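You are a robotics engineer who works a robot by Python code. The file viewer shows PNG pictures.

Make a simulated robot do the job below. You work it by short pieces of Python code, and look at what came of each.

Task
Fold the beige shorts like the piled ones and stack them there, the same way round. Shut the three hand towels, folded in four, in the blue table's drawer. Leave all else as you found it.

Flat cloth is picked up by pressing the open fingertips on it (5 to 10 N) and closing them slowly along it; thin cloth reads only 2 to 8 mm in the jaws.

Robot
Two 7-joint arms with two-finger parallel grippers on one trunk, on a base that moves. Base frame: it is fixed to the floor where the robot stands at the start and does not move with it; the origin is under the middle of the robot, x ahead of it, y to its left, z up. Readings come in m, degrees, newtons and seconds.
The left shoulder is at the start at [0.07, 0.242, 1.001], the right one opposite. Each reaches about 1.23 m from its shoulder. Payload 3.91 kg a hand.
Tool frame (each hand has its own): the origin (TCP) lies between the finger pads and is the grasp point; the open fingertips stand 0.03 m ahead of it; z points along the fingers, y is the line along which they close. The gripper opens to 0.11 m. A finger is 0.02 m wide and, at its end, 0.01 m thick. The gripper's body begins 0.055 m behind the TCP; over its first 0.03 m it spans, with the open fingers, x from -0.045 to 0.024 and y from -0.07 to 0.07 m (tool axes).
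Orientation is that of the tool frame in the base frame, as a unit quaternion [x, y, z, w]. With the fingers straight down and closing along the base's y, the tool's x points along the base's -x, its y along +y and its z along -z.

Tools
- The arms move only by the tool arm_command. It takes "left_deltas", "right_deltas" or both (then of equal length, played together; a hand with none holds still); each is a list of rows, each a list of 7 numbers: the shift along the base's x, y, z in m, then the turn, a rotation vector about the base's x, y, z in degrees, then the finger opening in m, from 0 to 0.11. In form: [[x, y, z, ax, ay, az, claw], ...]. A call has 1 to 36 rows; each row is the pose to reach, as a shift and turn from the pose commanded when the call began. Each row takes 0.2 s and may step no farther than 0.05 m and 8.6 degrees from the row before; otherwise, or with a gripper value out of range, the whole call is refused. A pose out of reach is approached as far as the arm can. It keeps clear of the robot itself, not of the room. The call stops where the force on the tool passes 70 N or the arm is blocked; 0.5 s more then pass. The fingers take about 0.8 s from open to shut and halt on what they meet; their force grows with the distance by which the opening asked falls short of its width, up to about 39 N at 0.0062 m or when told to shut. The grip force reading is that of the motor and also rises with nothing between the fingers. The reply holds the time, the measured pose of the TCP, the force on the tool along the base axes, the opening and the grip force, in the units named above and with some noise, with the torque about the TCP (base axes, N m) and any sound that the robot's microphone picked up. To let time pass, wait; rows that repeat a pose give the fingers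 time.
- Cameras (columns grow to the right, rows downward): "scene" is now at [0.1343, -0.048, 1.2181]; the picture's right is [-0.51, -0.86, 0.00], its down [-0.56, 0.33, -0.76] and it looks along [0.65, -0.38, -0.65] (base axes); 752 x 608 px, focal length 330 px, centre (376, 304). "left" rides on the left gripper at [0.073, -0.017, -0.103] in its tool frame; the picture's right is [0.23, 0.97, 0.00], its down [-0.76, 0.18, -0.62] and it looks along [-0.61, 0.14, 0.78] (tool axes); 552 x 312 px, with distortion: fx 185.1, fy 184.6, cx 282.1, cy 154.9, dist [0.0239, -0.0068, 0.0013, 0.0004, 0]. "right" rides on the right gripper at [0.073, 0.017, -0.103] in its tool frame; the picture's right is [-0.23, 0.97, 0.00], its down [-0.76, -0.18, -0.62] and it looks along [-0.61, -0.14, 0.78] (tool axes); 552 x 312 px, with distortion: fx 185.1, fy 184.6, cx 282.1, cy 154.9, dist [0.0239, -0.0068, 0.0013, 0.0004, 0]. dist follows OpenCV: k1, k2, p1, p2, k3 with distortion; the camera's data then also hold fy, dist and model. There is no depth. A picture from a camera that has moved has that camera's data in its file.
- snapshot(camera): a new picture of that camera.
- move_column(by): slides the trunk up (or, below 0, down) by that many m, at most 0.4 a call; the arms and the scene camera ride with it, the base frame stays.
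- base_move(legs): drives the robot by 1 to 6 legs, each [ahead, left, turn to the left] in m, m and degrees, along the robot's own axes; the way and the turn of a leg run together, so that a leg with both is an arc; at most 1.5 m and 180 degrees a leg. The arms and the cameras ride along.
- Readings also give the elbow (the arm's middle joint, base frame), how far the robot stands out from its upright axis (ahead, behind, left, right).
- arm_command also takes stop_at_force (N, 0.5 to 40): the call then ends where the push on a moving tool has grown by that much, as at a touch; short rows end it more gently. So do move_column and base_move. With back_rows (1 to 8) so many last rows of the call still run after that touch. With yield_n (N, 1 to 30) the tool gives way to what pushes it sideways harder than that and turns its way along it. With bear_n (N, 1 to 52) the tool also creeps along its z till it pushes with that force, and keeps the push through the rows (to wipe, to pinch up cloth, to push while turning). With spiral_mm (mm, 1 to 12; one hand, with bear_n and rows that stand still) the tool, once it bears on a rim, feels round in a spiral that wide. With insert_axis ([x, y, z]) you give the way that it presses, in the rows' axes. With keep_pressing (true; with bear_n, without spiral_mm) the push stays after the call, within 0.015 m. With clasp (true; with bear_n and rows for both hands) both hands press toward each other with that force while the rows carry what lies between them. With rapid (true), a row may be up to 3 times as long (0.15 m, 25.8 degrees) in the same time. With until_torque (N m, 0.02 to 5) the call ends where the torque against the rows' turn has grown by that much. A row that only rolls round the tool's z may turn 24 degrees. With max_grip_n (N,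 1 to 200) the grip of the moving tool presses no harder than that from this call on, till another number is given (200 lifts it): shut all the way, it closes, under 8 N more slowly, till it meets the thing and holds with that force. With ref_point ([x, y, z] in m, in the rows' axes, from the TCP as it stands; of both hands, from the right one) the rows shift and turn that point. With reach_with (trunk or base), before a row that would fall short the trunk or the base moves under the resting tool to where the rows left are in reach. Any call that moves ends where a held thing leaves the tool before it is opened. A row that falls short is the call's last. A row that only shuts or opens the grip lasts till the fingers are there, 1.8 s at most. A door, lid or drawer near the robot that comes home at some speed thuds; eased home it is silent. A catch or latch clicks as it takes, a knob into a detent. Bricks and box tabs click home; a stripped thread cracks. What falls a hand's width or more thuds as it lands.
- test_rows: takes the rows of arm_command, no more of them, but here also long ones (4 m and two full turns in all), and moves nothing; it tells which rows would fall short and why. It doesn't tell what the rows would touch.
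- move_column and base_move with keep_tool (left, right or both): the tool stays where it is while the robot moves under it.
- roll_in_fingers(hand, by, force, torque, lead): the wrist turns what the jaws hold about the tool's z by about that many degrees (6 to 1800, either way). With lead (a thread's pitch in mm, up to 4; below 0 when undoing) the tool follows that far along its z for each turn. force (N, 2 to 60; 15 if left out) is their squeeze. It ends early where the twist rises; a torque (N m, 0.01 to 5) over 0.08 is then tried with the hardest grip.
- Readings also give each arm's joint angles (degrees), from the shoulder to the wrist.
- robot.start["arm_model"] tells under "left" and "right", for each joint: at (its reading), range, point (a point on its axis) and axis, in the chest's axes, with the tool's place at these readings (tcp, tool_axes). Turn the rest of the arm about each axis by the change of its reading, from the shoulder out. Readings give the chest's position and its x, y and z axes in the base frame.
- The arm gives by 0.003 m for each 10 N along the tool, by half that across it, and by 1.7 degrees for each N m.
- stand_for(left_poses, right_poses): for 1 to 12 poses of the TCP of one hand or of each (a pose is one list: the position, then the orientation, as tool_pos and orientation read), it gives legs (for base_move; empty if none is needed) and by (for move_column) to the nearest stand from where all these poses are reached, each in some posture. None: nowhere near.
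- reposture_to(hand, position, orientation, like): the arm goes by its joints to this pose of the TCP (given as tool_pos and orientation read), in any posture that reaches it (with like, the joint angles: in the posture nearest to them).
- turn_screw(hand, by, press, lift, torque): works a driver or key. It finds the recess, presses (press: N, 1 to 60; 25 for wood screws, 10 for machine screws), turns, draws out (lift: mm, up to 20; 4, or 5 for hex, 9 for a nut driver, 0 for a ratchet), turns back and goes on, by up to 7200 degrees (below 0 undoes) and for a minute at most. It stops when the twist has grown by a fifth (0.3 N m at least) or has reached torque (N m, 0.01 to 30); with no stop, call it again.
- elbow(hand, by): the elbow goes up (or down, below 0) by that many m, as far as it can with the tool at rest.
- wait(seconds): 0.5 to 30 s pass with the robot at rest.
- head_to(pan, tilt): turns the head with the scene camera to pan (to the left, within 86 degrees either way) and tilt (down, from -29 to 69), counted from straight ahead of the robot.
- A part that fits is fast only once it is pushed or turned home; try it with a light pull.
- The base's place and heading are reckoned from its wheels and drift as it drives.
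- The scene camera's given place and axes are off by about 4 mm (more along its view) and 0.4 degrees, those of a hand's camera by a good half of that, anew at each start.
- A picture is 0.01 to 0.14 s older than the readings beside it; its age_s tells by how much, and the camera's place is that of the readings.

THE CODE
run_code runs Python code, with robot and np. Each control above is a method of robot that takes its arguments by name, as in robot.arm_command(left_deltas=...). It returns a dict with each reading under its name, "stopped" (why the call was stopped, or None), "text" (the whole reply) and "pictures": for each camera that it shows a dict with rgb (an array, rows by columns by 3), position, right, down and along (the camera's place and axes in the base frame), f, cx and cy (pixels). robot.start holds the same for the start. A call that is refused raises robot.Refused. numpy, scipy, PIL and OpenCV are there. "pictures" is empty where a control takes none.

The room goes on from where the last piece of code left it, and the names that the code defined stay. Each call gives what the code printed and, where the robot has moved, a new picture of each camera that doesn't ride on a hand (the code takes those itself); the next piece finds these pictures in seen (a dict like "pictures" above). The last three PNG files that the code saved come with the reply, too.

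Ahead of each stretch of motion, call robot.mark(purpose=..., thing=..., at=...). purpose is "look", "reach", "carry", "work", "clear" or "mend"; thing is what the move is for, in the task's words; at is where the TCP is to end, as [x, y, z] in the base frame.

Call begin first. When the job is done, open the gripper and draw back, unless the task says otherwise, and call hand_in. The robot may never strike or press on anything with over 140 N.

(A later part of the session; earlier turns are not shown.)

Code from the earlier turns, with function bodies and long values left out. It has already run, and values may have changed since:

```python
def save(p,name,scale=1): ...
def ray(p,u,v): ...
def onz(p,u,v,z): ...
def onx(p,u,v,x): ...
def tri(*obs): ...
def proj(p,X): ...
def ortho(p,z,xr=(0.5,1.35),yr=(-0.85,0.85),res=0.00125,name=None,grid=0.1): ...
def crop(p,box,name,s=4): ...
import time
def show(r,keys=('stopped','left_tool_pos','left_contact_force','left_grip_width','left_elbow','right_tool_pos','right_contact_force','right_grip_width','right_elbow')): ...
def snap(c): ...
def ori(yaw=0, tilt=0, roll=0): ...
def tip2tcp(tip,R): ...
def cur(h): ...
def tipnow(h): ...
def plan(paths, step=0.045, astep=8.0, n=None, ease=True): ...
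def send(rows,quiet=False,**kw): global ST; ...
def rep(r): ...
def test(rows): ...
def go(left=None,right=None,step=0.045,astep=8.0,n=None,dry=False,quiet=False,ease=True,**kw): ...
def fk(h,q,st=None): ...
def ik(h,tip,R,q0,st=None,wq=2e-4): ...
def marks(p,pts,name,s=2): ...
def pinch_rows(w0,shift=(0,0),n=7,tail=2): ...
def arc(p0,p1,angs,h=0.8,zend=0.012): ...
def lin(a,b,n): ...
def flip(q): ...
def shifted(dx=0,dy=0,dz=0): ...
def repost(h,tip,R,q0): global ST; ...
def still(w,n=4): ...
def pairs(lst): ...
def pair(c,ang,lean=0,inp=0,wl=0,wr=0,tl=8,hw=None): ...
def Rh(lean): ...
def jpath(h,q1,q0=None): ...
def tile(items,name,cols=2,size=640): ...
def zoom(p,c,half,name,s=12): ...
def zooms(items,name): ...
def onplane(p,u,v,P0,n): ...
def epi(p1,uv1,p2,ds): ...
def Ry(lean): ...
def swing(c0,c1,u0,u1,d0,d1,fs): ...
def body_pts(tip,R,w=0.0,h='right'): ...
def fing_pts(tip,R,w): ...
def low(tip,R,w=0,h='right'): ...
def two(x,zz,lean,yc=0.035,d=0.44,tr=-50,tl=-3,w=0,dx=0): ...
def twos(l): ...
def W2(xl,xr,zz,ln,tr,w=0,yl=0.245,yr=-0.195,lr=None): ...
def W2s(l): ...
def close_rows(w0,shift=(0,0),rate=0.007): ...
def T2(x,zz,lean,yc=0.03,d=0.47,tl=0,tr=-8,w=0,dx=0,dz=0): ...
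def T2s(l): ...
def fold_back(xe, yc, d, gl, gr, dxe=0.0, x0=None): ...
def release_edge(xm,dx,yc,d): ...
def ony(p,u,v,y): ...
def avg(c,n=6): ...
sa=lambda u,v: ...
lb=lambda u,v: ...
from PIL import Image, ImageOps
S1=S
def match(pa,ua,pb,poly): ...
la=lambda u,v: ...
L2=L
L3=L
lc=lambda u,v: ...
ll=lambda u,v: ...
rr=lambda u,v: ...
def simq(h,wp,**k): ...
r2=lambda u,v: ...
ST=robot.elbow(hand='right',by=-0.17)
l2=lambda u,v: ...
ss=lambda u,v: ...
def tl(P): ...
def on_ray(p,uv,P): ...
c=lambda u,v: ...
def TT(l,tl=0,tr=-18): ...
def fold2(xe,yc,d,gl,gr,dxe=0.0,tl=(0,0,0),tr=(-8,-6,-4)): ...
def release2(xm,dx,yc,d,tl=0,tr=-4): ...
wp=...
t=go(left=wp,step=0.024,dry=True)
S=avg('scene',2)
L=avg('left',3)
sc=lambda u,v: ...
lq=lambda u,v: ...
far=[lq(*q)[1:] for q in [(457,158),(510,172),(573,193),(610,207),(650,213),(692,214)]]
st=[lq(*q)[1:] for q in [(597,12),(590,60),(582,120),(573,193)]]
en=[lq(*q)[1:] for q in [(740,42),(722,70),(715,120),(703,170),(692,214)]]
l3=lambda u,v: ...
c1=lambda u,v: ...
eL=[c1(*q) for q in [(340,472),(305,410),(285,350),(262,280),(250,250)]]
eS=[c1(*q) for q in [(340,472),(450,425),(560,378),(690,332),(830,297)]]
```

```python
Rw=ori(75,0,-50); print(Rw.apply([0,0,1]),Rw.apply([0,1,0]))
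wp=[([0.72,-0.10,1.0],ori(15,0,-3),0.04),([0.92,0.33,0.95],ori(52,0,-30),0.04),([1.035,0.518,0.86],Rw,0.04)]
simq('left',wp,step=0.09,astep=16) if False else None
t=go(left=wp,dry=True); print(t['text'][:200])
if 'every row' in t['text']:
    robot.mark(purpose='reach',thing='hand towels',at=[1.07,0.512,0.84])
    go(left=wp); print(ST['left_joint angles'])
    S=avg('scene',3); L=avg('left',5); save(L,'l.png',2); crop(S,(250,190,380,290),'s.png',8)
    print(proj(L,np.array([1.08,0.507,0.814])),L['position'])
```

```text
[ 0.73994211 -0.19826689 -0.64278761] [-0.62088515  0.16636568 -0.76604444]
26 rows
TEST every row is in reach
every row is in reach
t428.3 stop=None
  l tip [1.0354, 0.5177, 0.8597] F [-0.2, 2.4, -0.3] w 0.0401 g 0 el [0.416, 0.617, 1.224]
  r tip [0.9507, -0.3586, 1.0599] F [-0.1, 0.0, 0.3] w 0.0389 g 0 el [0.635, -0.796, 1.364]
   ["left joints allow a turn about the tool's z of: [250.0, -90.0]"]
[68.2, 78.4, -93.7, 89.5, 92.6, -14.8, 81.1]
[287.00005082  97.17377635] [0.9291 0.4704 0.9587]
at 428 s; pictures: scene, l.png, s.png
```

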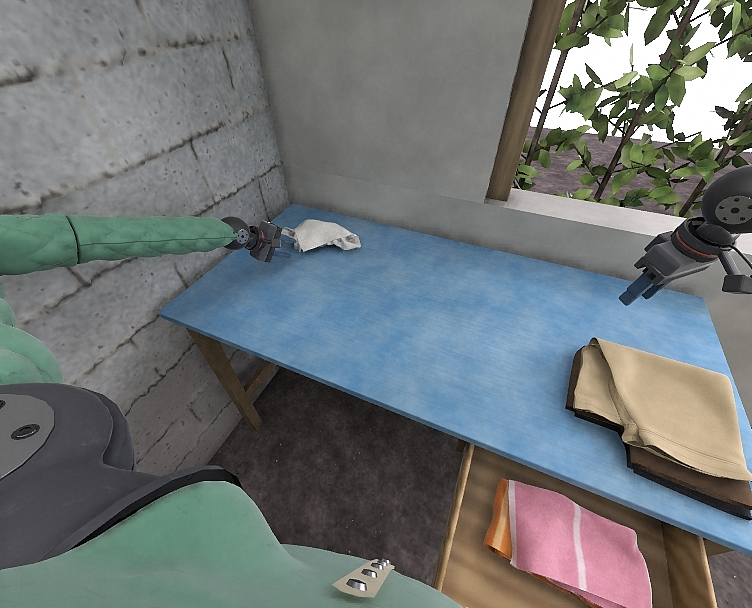

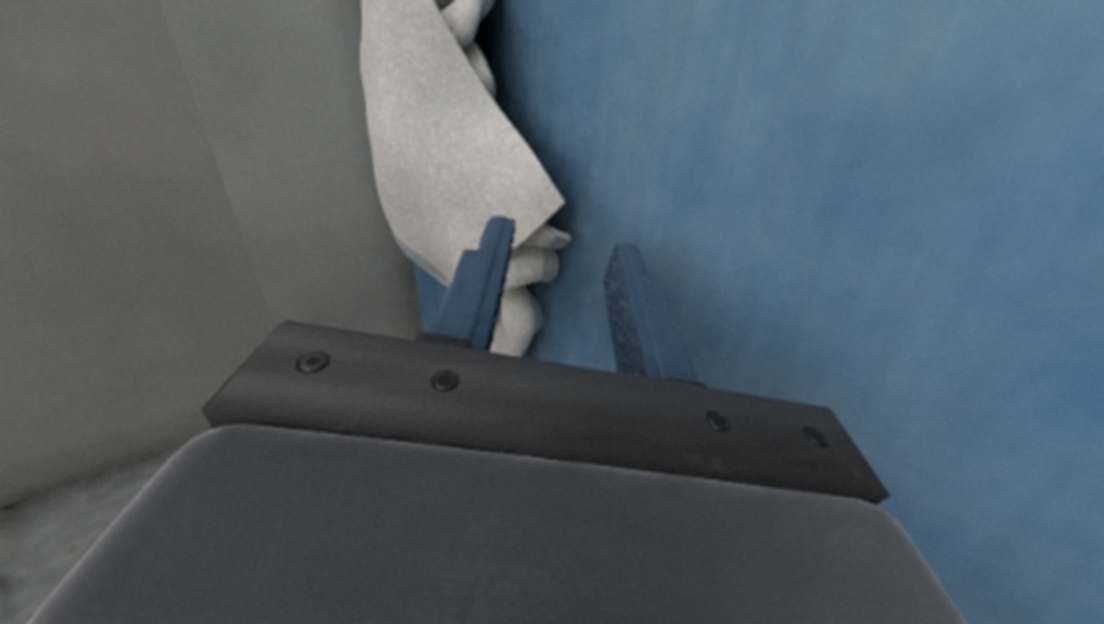

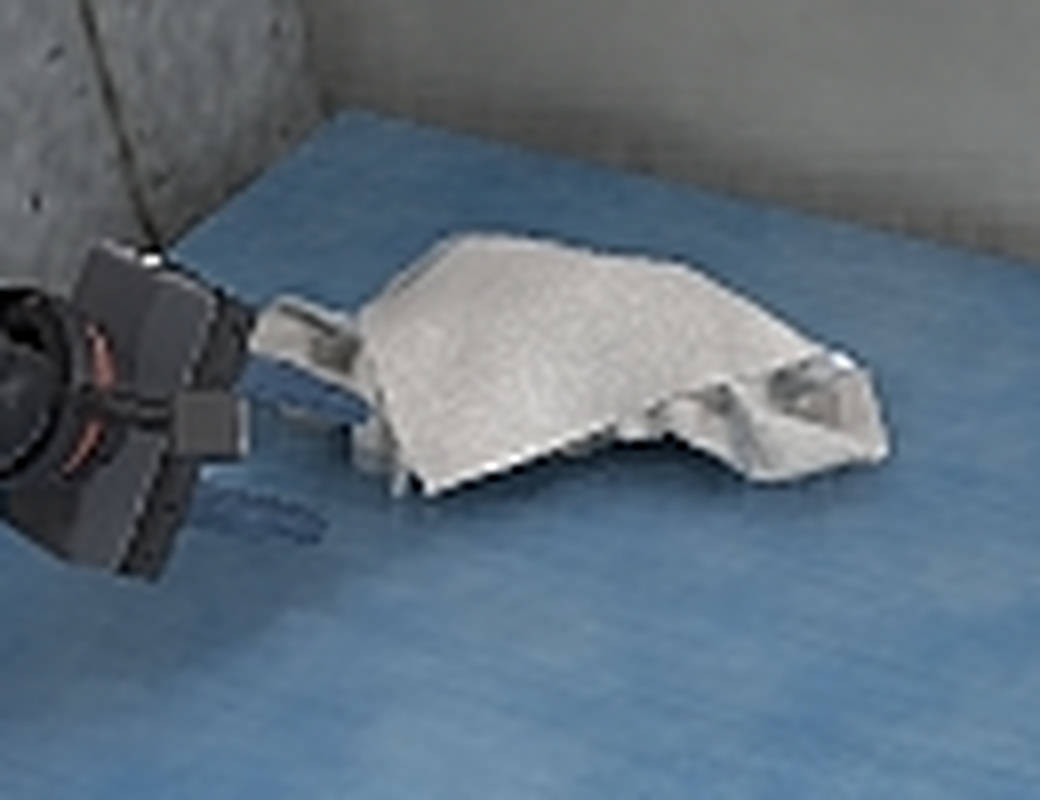

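```python
crop(L,(230,60,330,160),'a.png',10)
print(tri((L,282.5,101),(L3,412.8,120.8)),tri((L,282.5,101),(S,250+428/8,190+496/8)),tri((L,282.5,101),(L2,454,204.5)))
print('tab',tri((L,285.5,119.5),(L3,*l3(250,515))),tri((L,285.5,119.5),(S,250+398/8,190+497/8)))
print('tab top',tri((L,276,113.5),(L3,*l3(265,592))))
eL=[l3(*q) for q in [(167,605),(250,602),(350,600),(450,596),(560,590)]]
for q in [(276,108),(268,116),(258,124)]: print('long',match(L,q,L3,eL))
eS=[l3(*q) for q in [(167,605),(168,660),(195,725),(215,780),(207,870)]]
for q in [(275,90),(265,75),(250,54)]: print('short',match(L,q,L3,eS))
```

```text
(array([1.0767, 0.5101, 0.8207]), [0.002, 0.002]) (array([1.0853, 0.5127, 0.8094]), [0.0045, 0.0045]) (array([1.0846, 0.5094, 0.8141]), [0.003, 0.003])
tab (array([1.083 , 0.5337, 0.8096]), [0.001, 0.001]) (array([1.0987, 0.541 , 0.7904]), [0.004, 0.004])
tab top (array([1.0861, 0.5249, 0.8254]), [0.0014, 0.0014])
long (array([1.0849, 0.5187, 0.8247]), np.float64(0.0002), array([423.9, 120.4]))
long (array([1.0901, 0.5279, 0.8319]), np.float64(0.0001), array([434.4, 120.2]))
long (array([1.0976, 0.538 , 0.8399]), np.float64(0.0002), array([447.8, 119.8]))
short (array([1.0821, 0.499 , 0.8299]), np.float64(0.0002), array([413.6, 131.4]))
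short (array([1.0987, 0.4863, 0.8304]), np.float64(0.0001), array([416.6, 138.7]))
short (array([1.122 , 0.4678, 0.8327]), np.float64(0.0003), array([420.4, 148.8]))
at 428 s; pictures: a.png
```

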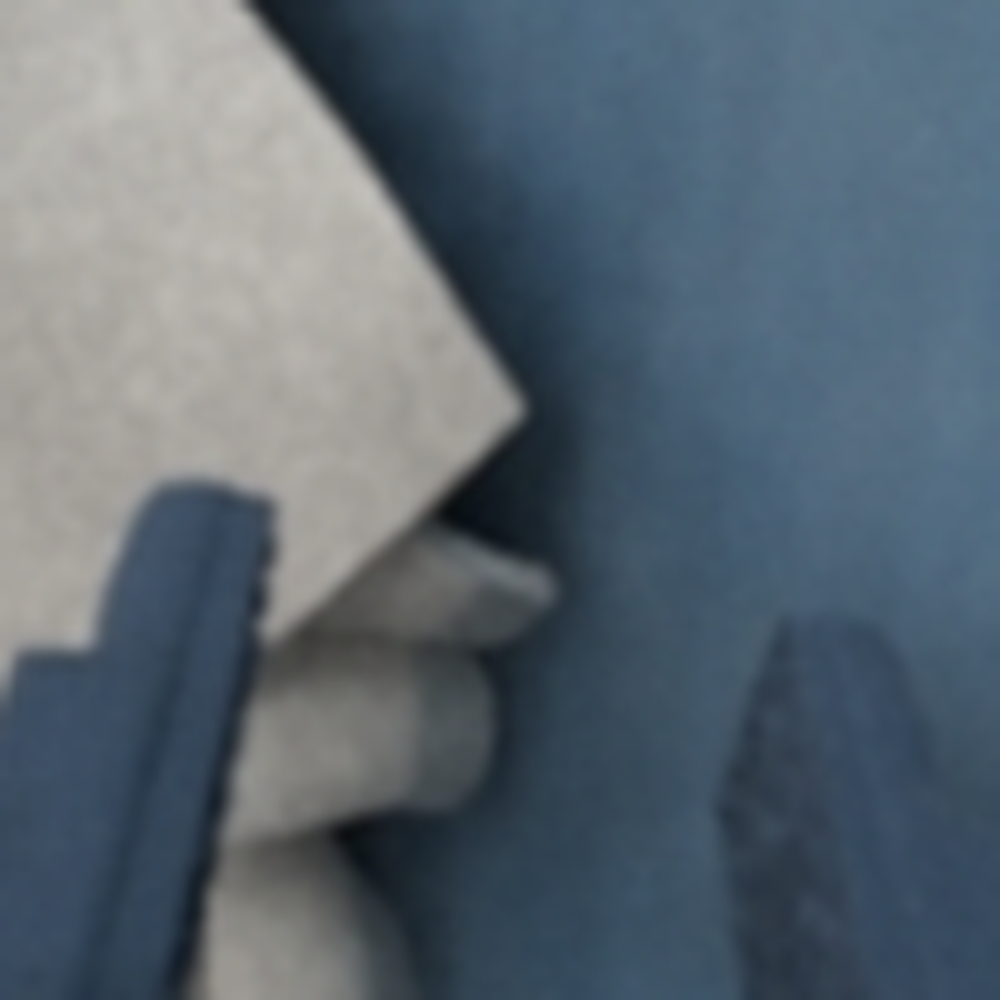

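```python
T=np.array([1.105,0.501,0.8255]); print(low(T,Rw,0.04,'left'))
go(left=[([1.060,0.513,0.8275],Rw,0.04),(T,Rw,0.04)],step=0.02)
L=snap('left'); crop(L,(200,50,360,190),'a.png',6)
send({'left':still(0,1)})
L=snap('left'); crop(L,(200,50,360,190),'b.png',6)
```

```text
(np.float64(0.827), np.float64(0.803))
t429.9 stop=None
  l tip [1.1046, 0.5016, 0.8259] F [-0.3, 2.3, -0.4] w 0.0401 g 0 el [0.485, 0.589, 1.193]
  r tip [0.9501, -0.3584, 1.0603] F [0.1, -0.1, 0.0] w 0.0389 g 0 el [0.635, -0.797, 1.365]
   ["left joints allow a turn about the tool's z of: [240.0, -150.0]"]
t435.1 stop=None
  l tip [1.1047, 0.5015, 0.8254] F [-0.3, 2.4, -0.1] w 0.0041 g 15 el [0.485, 0.589, 1.192]
  r tip [0.9507, -0.3586, 1.0599] F [0.2, 0.1, 0.1] w 0.0389 g 0 el [0.635, -0.796, 1.365]
   ["left joints allow a turn about the tool's z of: [240.0, -150.0]"]
at 435 s; pictures: scene, a.png, b.png
```

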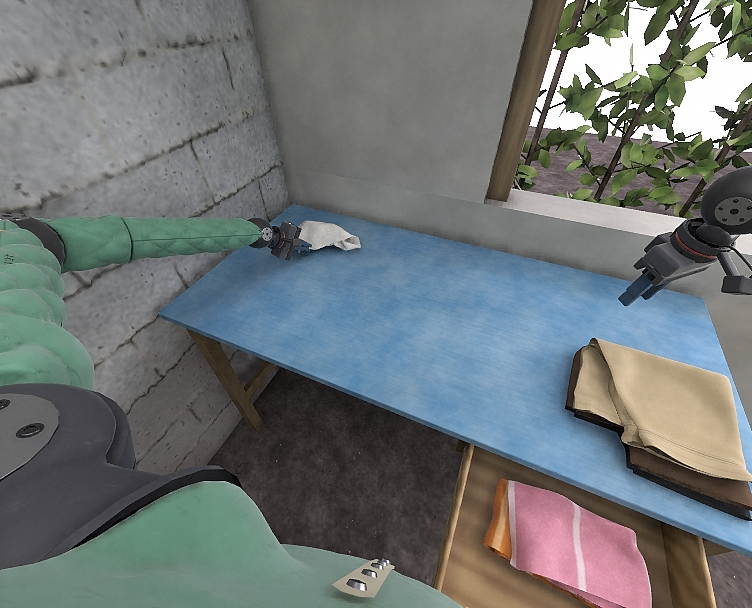

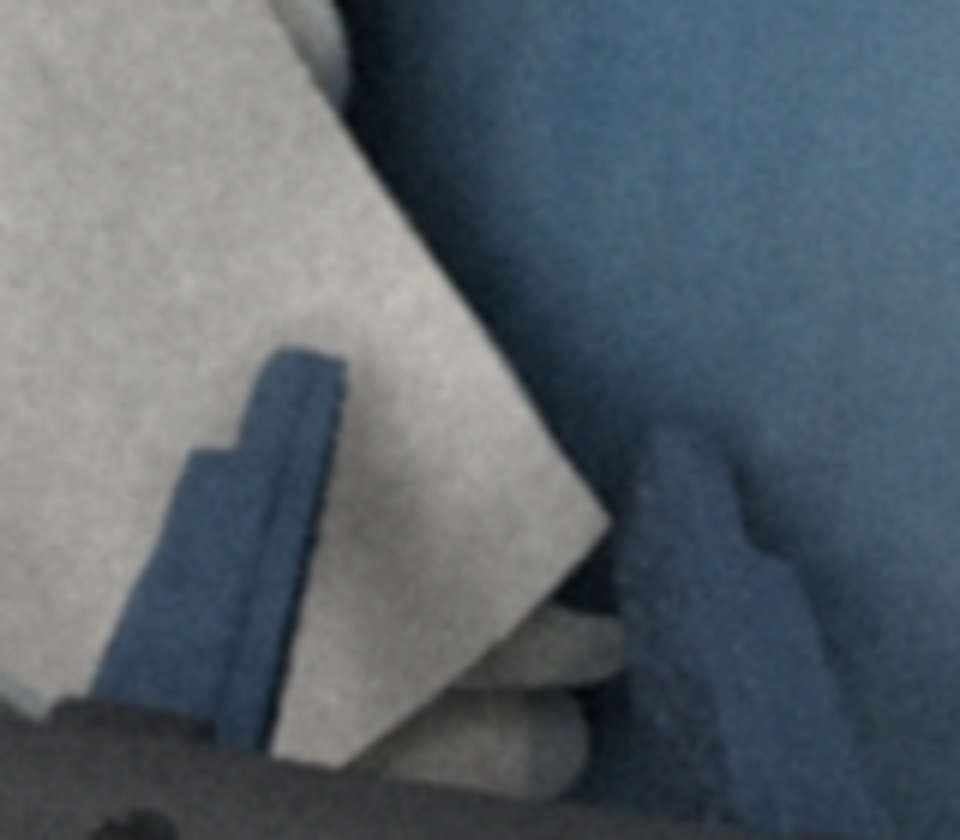

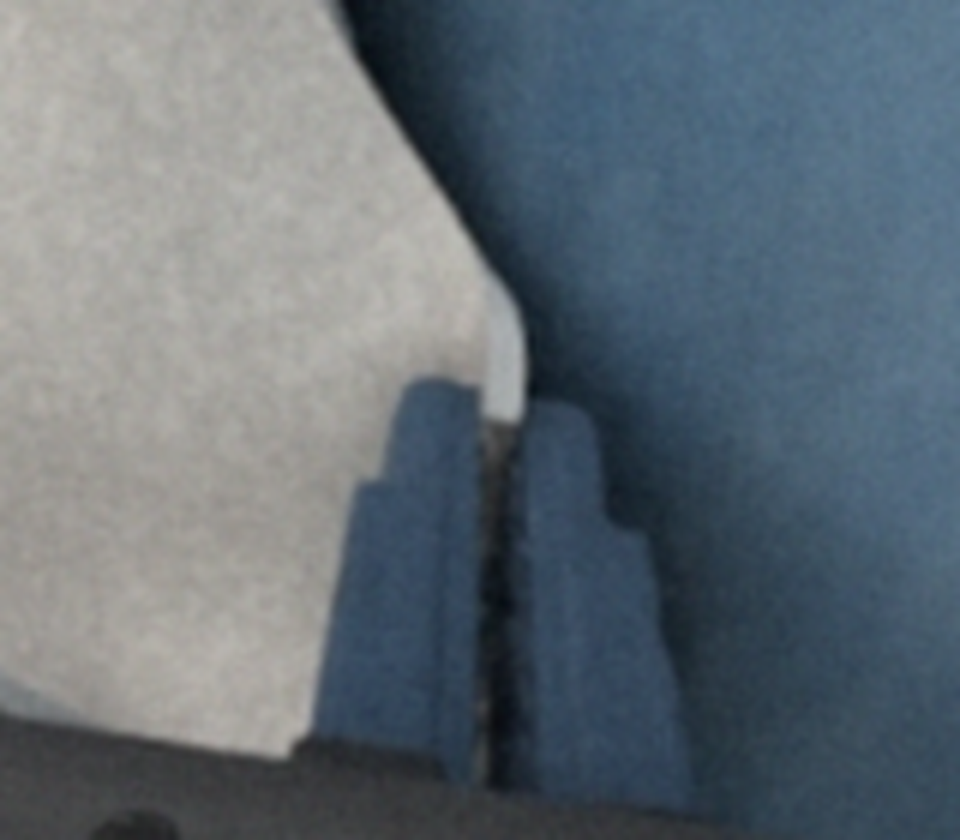

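```python
lp=[([1.09,0.49,0.96],ori(62,0,-32),0),([1.05,0.34,1.24],ori(0,0,-8),0),([1.0,-0.03,1.45],ori(-80,0),0)]
rp=[([0.95,-0.358,1.06],ori(47,13),0.04),([0.95,-0.34,1.06],ori(60,35),0.04),([0.955,-0.30,1.06],ori(72,62),0.04)]
t=go(lp,rp,step=0.04,dry=True); print(t['text'][:200])
if 'every row' in t['text']:
    robot.mark(purpose='work',thing='hand towels',at=[1.0,-0.03,1.48])
    go(lp,rp,step=0.04,astep=7); print(ST['left_joint angles'],ST['right_joint angles'])
    time.sleep(2.5)
    S=avg('scene',3); L=avg('left',3); R=avg('right',5); save(L,'l.png',2); crop(S,(400,0,600,330),'s.png',3)
    Image.fromarray(R['rgb']).rotate(180).resize((1104,624),Image.BICUBIC).save('r.png')
```

```text
25 rows
TEST every row is in reach
every row is in reach
t441.4 stop=None
  l tip [1.0001, -0.0303, 1.4507] F [-0.4, 0.2, -1.0] w 0.0040 g 15 el [0.691, 0.349, 1.532]
  r tip [0.9539, -0.3017, 1.0605] F [1.0, -0.2, 0.4] w 0.0389 g 0 el [0.556, -0.859, 1.237]
   ["left joints allow a turn about the tool's z of: [150.0, -220.0]", "right joints allow a turn about the tool's z of: [250.0, -130.0]"]
[121.8, 31.9, -93.4, 85.4, 115.9, -105.1, -23.7] [81.0, 63.7, -91.8, 116.1, 119.8, -27.2, -43.8]
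at 444 s; pictures: scene, l.png, s.png, r.png
```

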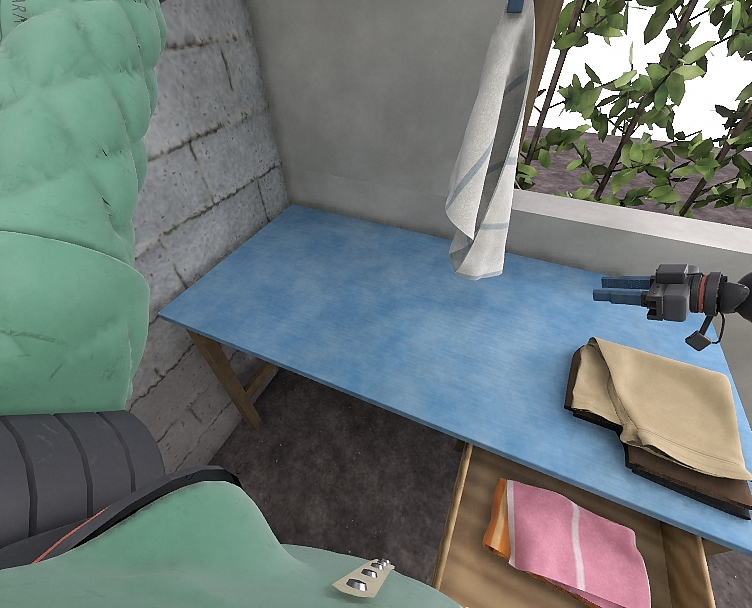

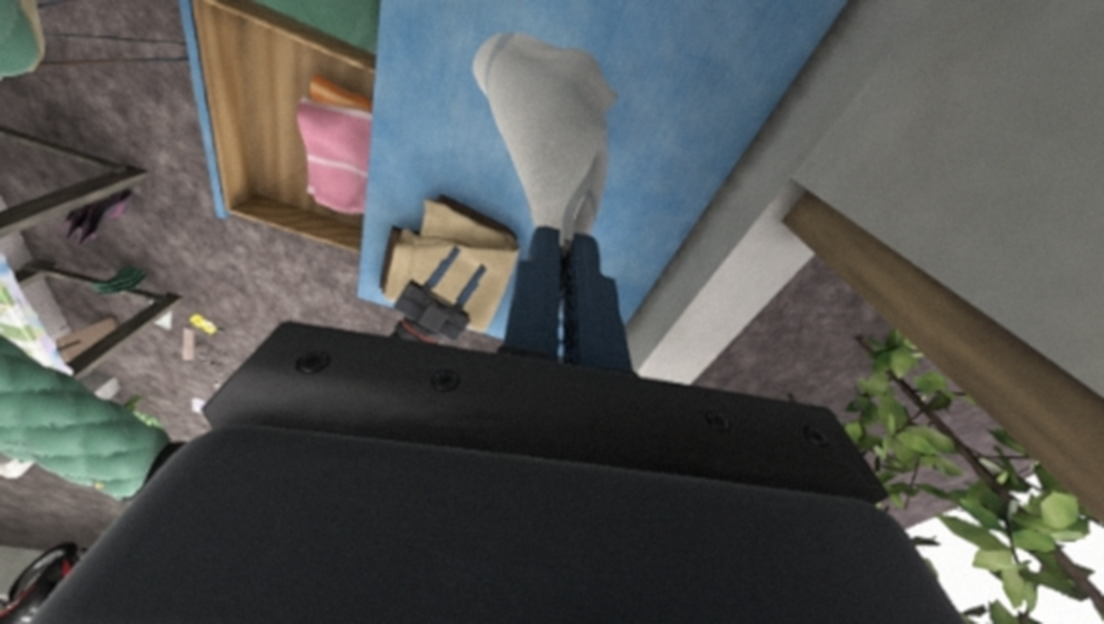

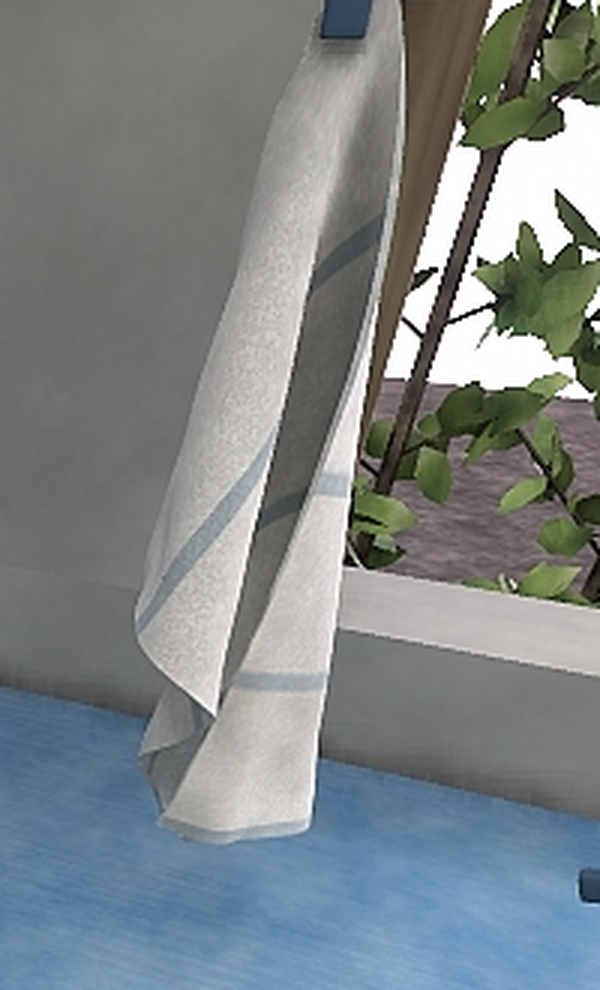

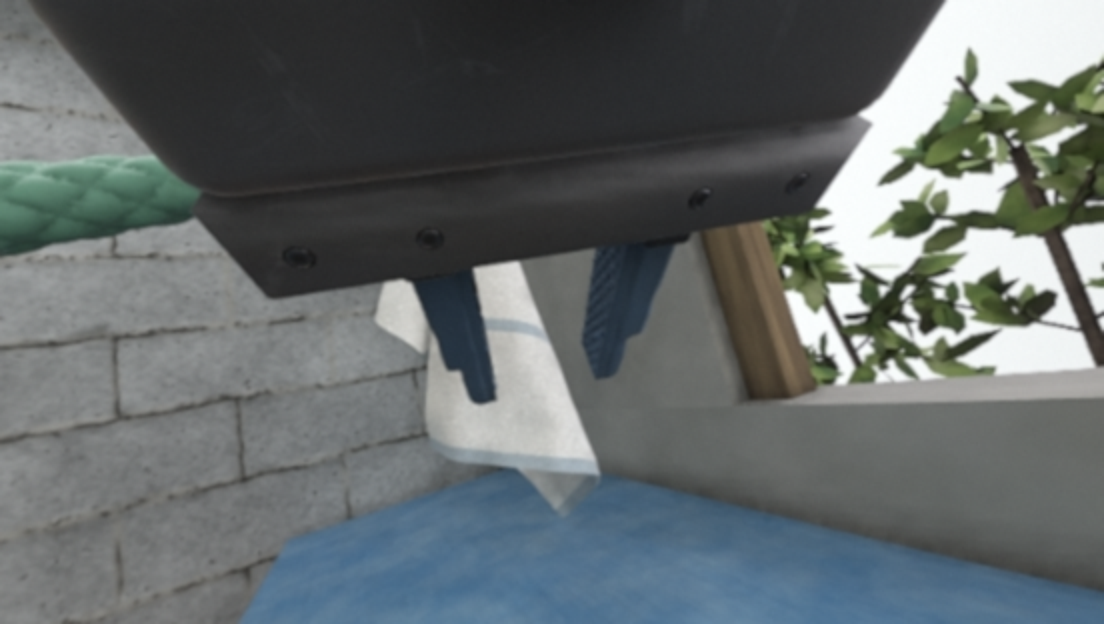

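```python
S=avg('scene',4); R=avg('right',6)
crop(S,(430,190,530,295),'s.png',9)
Image.fromarray(R['rgb'][40:190,230:380]).rotate(180).resize((150*7,150*7),Image.BICUBIC).save('r.png')
r2=lambda u,v:(R,552-u/2,312-v/2); ss=lambda u,v:(S,400+u/3,v/3)
be=[r2(*q)[1:] for q in [(424,410),(428,435),(445,457),(470,464),(530,471),(598,477)]]
for q in [(160,823),(185,837),(220,842),(270,837),(310,830)]: print(q,match(S,ss(*q)[1:],R,be))
print('front bend',tri(r2(376,317),ss(215,715)),tri(r2(376,317),ss(138,635)))
```

```text
(160, 823) (array([ 0.9552, -0.0265,  0.9985]), np.float64(0.0012), array([329.5,  83.5]))
(185, 837) (array([ 0.9501, -0.048 ,  0.9995]), np.float64(0.0038), array([329.5,  83.5]))
(220, 842) (array([ 0.9471, -0.0739,  1.0044]), np.float64(0.0022), array([329.5,  83.5]))
(270, 837) (array([ 0.9796, -0.1063,  0.9928]), np.float64(0.0), array([307. ,  78.8]))
(310, 830) (array([ 0.9295, -0.1306,  1.0475]), np.float64(0.0001), array([339.5, 103.7]))
front bend (array([ 0.9037, -0.0556,  1.1427]), [0.0068, 0.0068]) (array([0.9125, 0.006 , 1.1671]), [0.0045, 0.0045])
at 447 s; pictures: s.png, r.png
```

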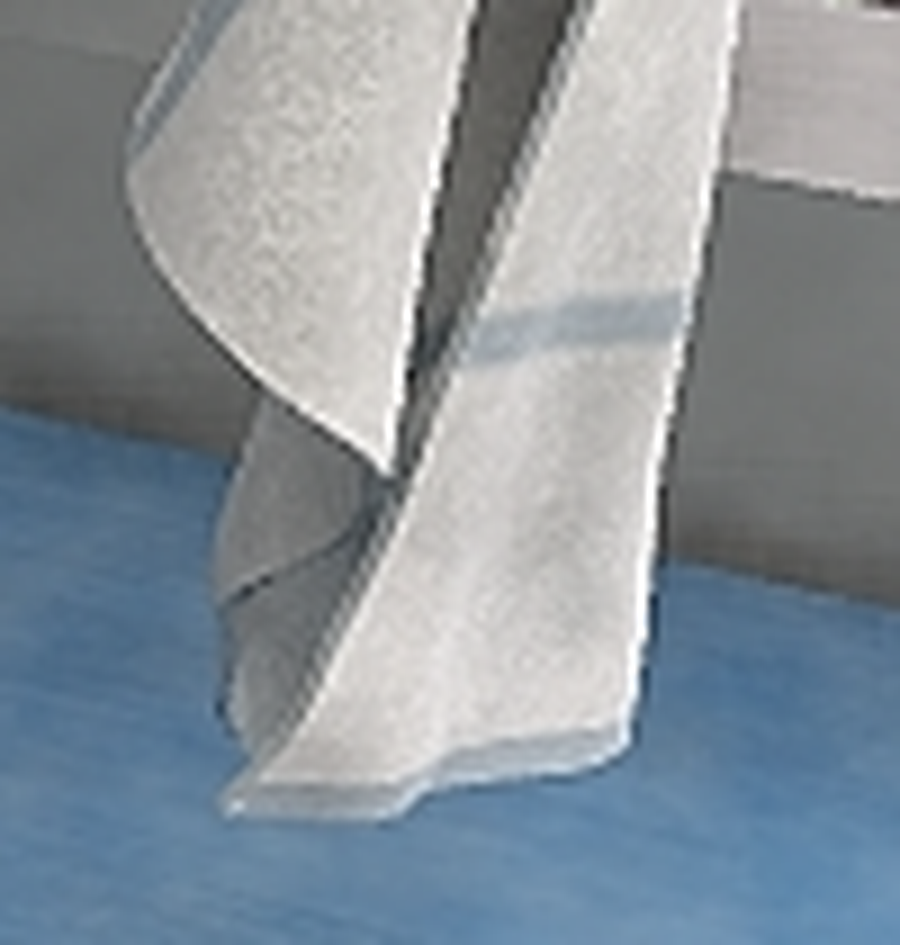

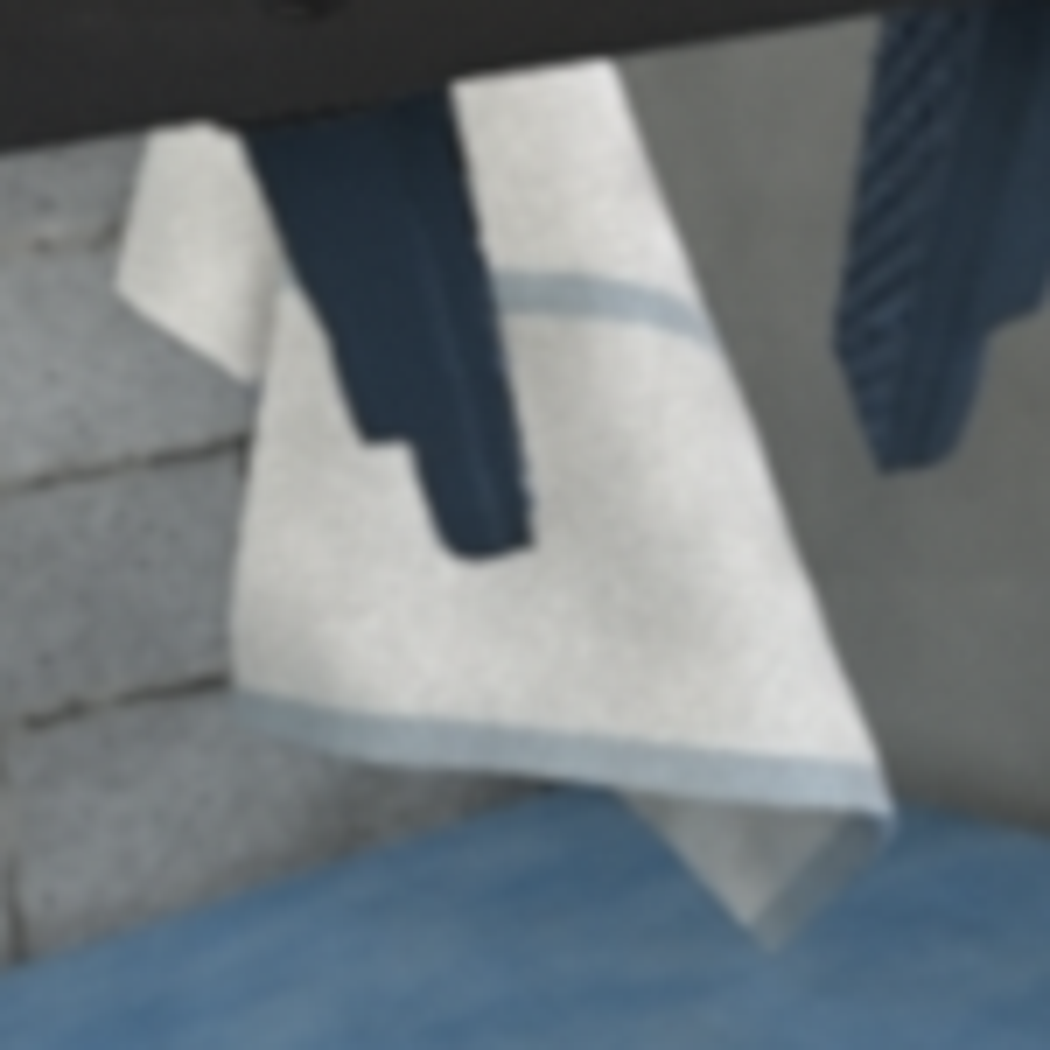

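```python
robot.mark(purpose='work',thing='hand towels',at=[0.98,-0.01,1.50])
go(left=[([0.98,-0.01,1.47],ori(50,0),0)],astep=6.5)
time.sleep(2.5)
S=avg('scene',4); R=avg('right',6)
crop(S,(410,150,560,300),'s.png',6)
Image.fromarray(R['rgb'][40:190,200:380]).rotate(180).resize((180*6,150*6),Image.BICUBIC).save('r.png')
```

```text
t451.6 stop=None
  l tip [0.9801, -0.0098, 1.4704] F [-0.3, 0.1, -1.3] w 0.0040 g 15 el [0.622, 0.35, 1.619]
  r tip [0.9539, -0.3022, 1.0603] F [0.8, -0.3, 0.1] w 0.0389 g 0 el [0.556, -0.858, 1.238]
   ["left joints allow a turn about the tool's z of: [280.0, -90.0]"]
at 454 s; pictures: scene, s.png, r.png
```

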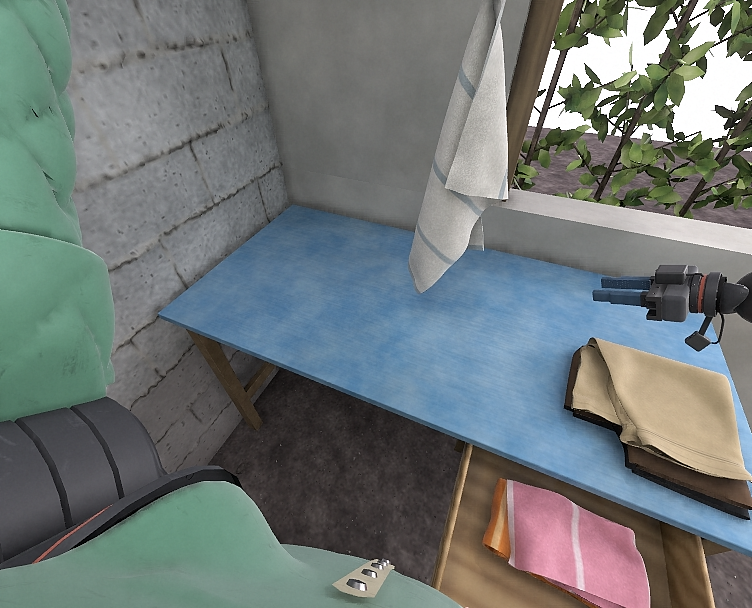

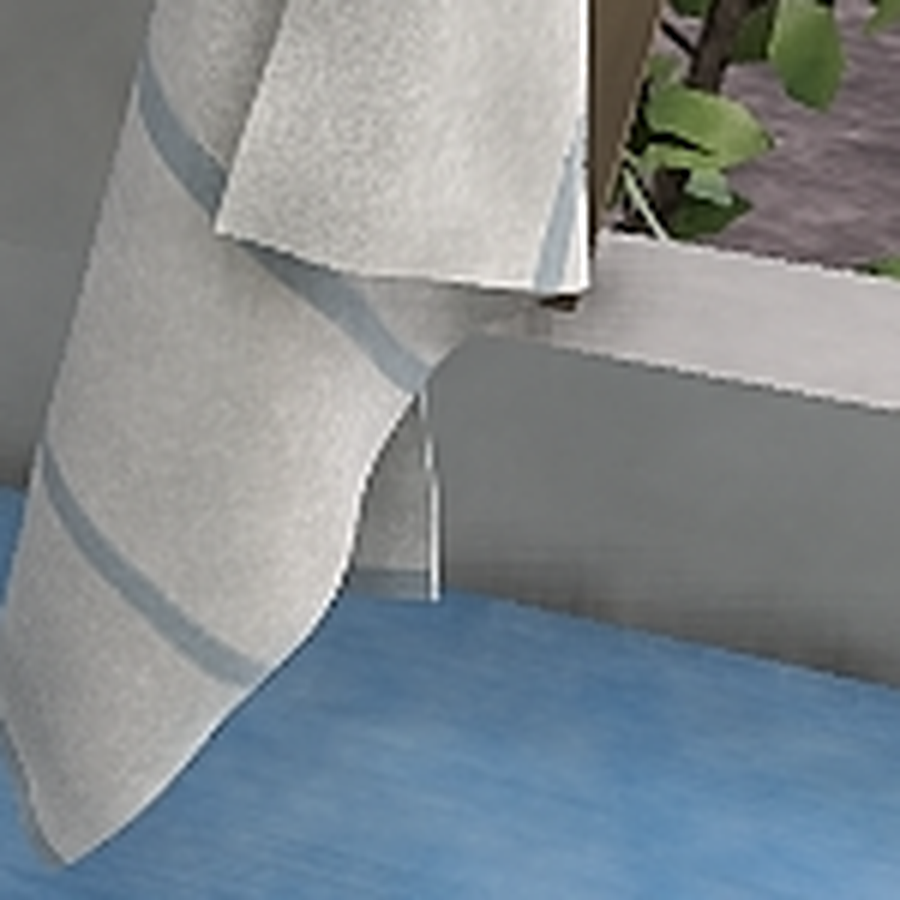

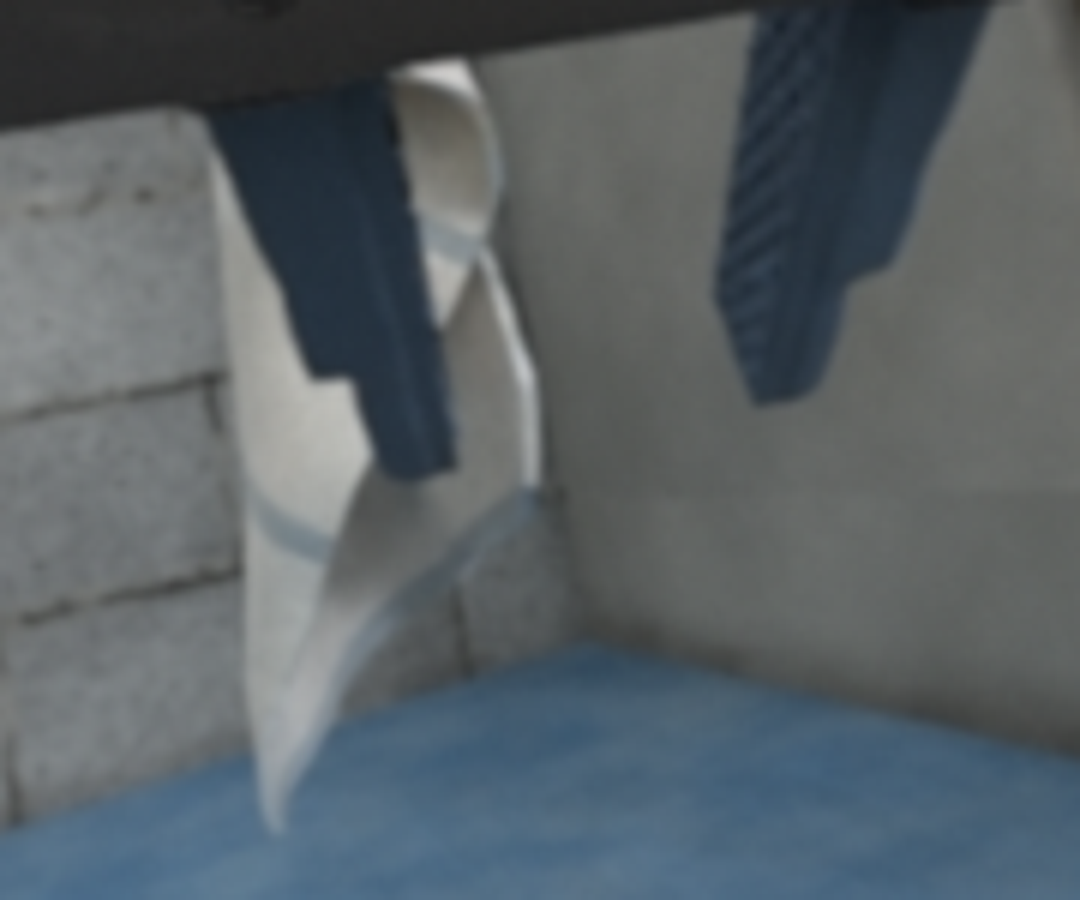

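```python
r3=lambda u,v:(R,380-u/6,190-v/6); ss=lambda u,v:(S,410+u/6,150+v/6)
D,e=tri(r3(535,500),ss(437,601)); print(D,e)
be=[r3(*q)[1:] for q in [(535,503),(490,540),(460,575),(400,625),(350,690)]]
for q in [(400,601),(370,600),(345,598)]: print('short',match(S,ss(*q)[1:],R,be))
le=[r3(*q)[1:] for q in [(533,490),(532,400),(520,340),(485,250)]]
for q in [(436,550),(435,490),(422,400)]: print('long',match(S,ss(*q)[1:],R,le))
Rg=ori(86,74); zt=Rg.apply([0,0,1])
pre=D-0.04*zt+np.array([0,0,0.007])
rp=[(pre,Rg,0.036)]
simq('right',rp)
t=go(right=rp,dry=True); print(t['text'][:200])
if 'every row' in t['text'] and e[0]<0.006:
    robot.mark(purpose='reach',thing='hand towels',at=(D-0.006*zt).round(3).tolist())
    go(right=rp,step=0.035)
    S=avg('scene',2); R=avg('right',4); crop(S,(440,200,560,300),'s.png',8)
    Image.fromarray(R['rgb'][20:190,190:370]).rotate(180).resize((180*6,170*6),Image.BICUBIC).save('r.png')
    q=np.array(proj(R,D)); print(q,(np.array([370,190])-q)*6)
```

```text
[ 1.0323 -0.0704  1.0291] [0.0003, 0.0003]
short (array([ 1.0322, -0.0567,  1.0248]), np.float64(0.0002), array([292.8, 104.5]))
short (array([ 1.0323, -0.0454,  1.022 ]), np.float64(0.0003), array([294.3, 103.3]))
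short (array([ 1.032 , -0.0357,  1.0196]), np.float64(0.0001), array([295.8, 102.1]))
long (array([ 1.0378, -0.0644,  1.047 ]), np.float64(0.0004), array([291.2, 115.3]))
long (array([ 1.0435, -0.0579,  1.0693]), np.float64(0.0001), array([291.9, 126. ]))
long (array([ 1.0454, -0.0449,  1.1037]), np.float64(0.0002), array([296.1, 140.3]))
[ 78.  59. -89. 112. 124. -28. -49.] 0.002 [ 0.59 -0.84  1.22]
[ 75.  55. -86. 109. 127. -28. -54.] 0.001 [ 0.62 -0.81  1.2 ]
[ 72.  49. -83. 105. 130. -30. -58.] 0.001 [ 0.65 -0.77  1.17]
[ 69.  44. -80. 100. 133. -32. -63.] 0.001 [ 0.68 -0.74  1.14]
[ 68.  40. -78.  96. 135. -34. -66.] 0.001 [ 0.7  -0.71  1.12]
5 rows
TEST every row is in reach
every row is in reach
t456.2 stop=None
  l tip [0.9804, -0.0081, 1.4694] F [0.0, 0.2, -1.1] w 0.0040 g 15 el [0.621, 0.349, 1.619]
  r tip [1.0293, -0.1072, 1.0477] F [1.0, -0.9, 0.2] w 0.0359 g 0 el [0.695, -0.713, 1.131]
   ["right joints allow a turn about the tool's z of: [260.0, -120.0]"]
[280.37724304  97.66702158] [537.73654175 553.99787052]
at 456 s; pictures: scene, s.png, r.png
```

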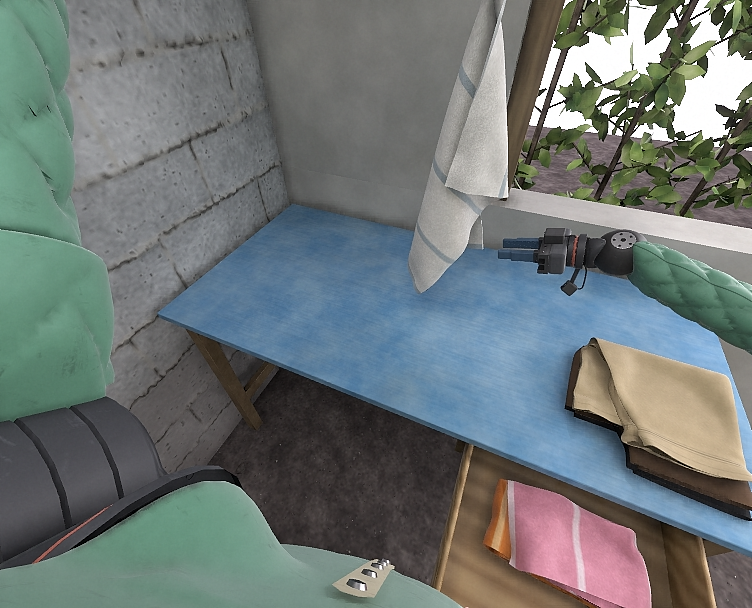

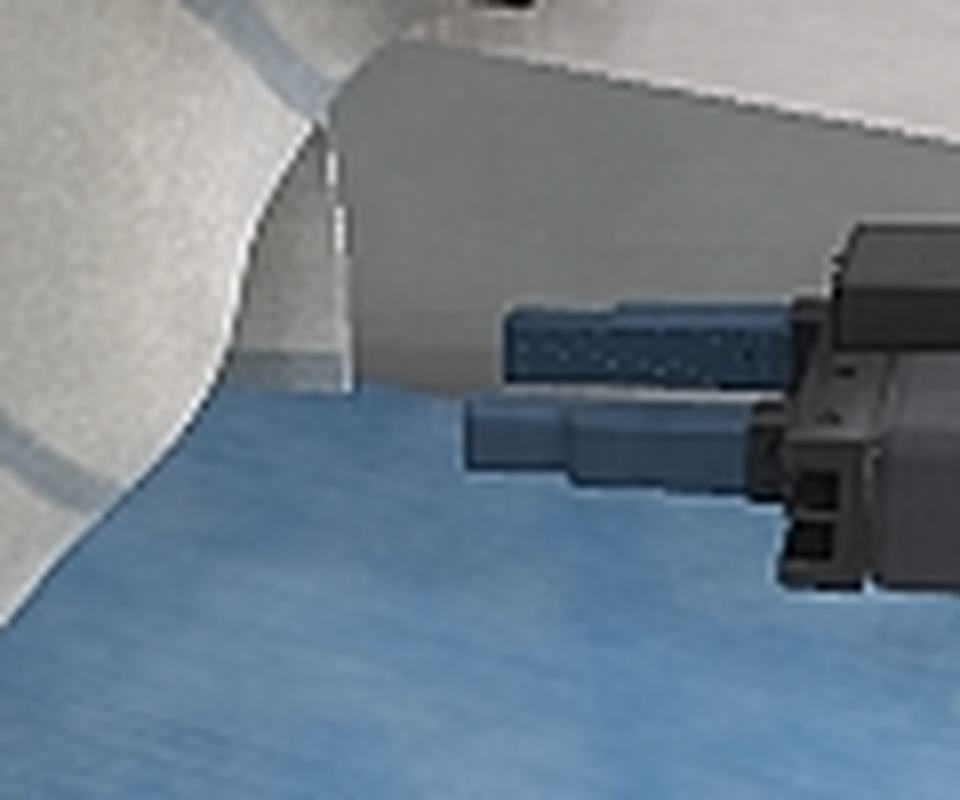

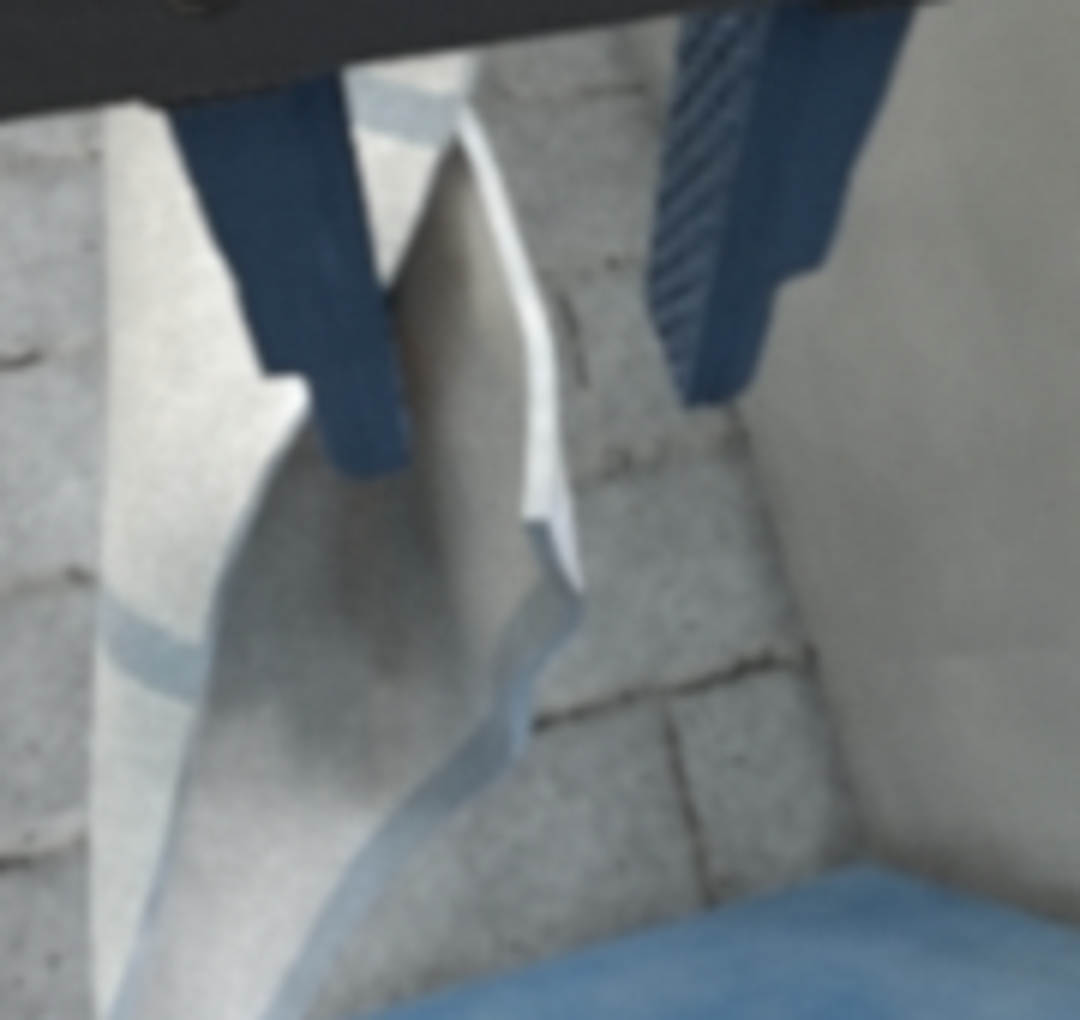

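```python
r2=lambda u,v:(R,370-u/6,190-v/6); ss=lambda u,v:(S,440+u/8,200+v/8)
tip=tipnow('right'); Rm=cur('right')[1]
P,e=tri(r2(537,521),ss(351,392)); P=on_ray(R,r2(537,521)[1:],P); c=Rm.inv().apply(P-tip); print(P,e,c)
T=tip+Rm.apply([c[0]-0.010,c[1]-0.002,c[2]+0.024])
go(right=[(T,Rm,0.036)],step=0.022,quiet=True)
send({'right':still(0,1)})
R=snap('right'); S=snap('scene'); Image.fromarray(R['rgb'][20:190,190:370]).rotate(180).resize((180*5,170*5),Image.BICUBIC).save('r.png'); crop(S,(440,200,560,300),'s.png',8)
print(ST['right_joint angles'],ST['left_joint angles'])
```

```text
[ 1.03321464 -0.07107233  1.03404863] [0.0015, 0.0015] [ 0.00307933 -0.00153956  0.03869805]
t460.9 stop=None
  l tip [0.9803, -0.008, 1.4696] F [-0.2, 0.3, -1.2] w 0.0040 g 14 el [0.621, 0.349, 1.619]
  r tip [1.0378, -0.0465, 1.0369] F [1.0, -0.2, 0.9] w 0.0029 g 39 el [0.725, -0.667, 1.127]
   ["right joints allow a turn about the tool's z of: [260.0, -120.0]"]
[70.1, 34.7, -80.9, 94.8, 132.9, -30.4, -64.1] [136.7, 31.6, -112.8, 87.5, 127.5, -96.1, 99.7]
at 461 s; pictures: scene, r.png, s.png
```

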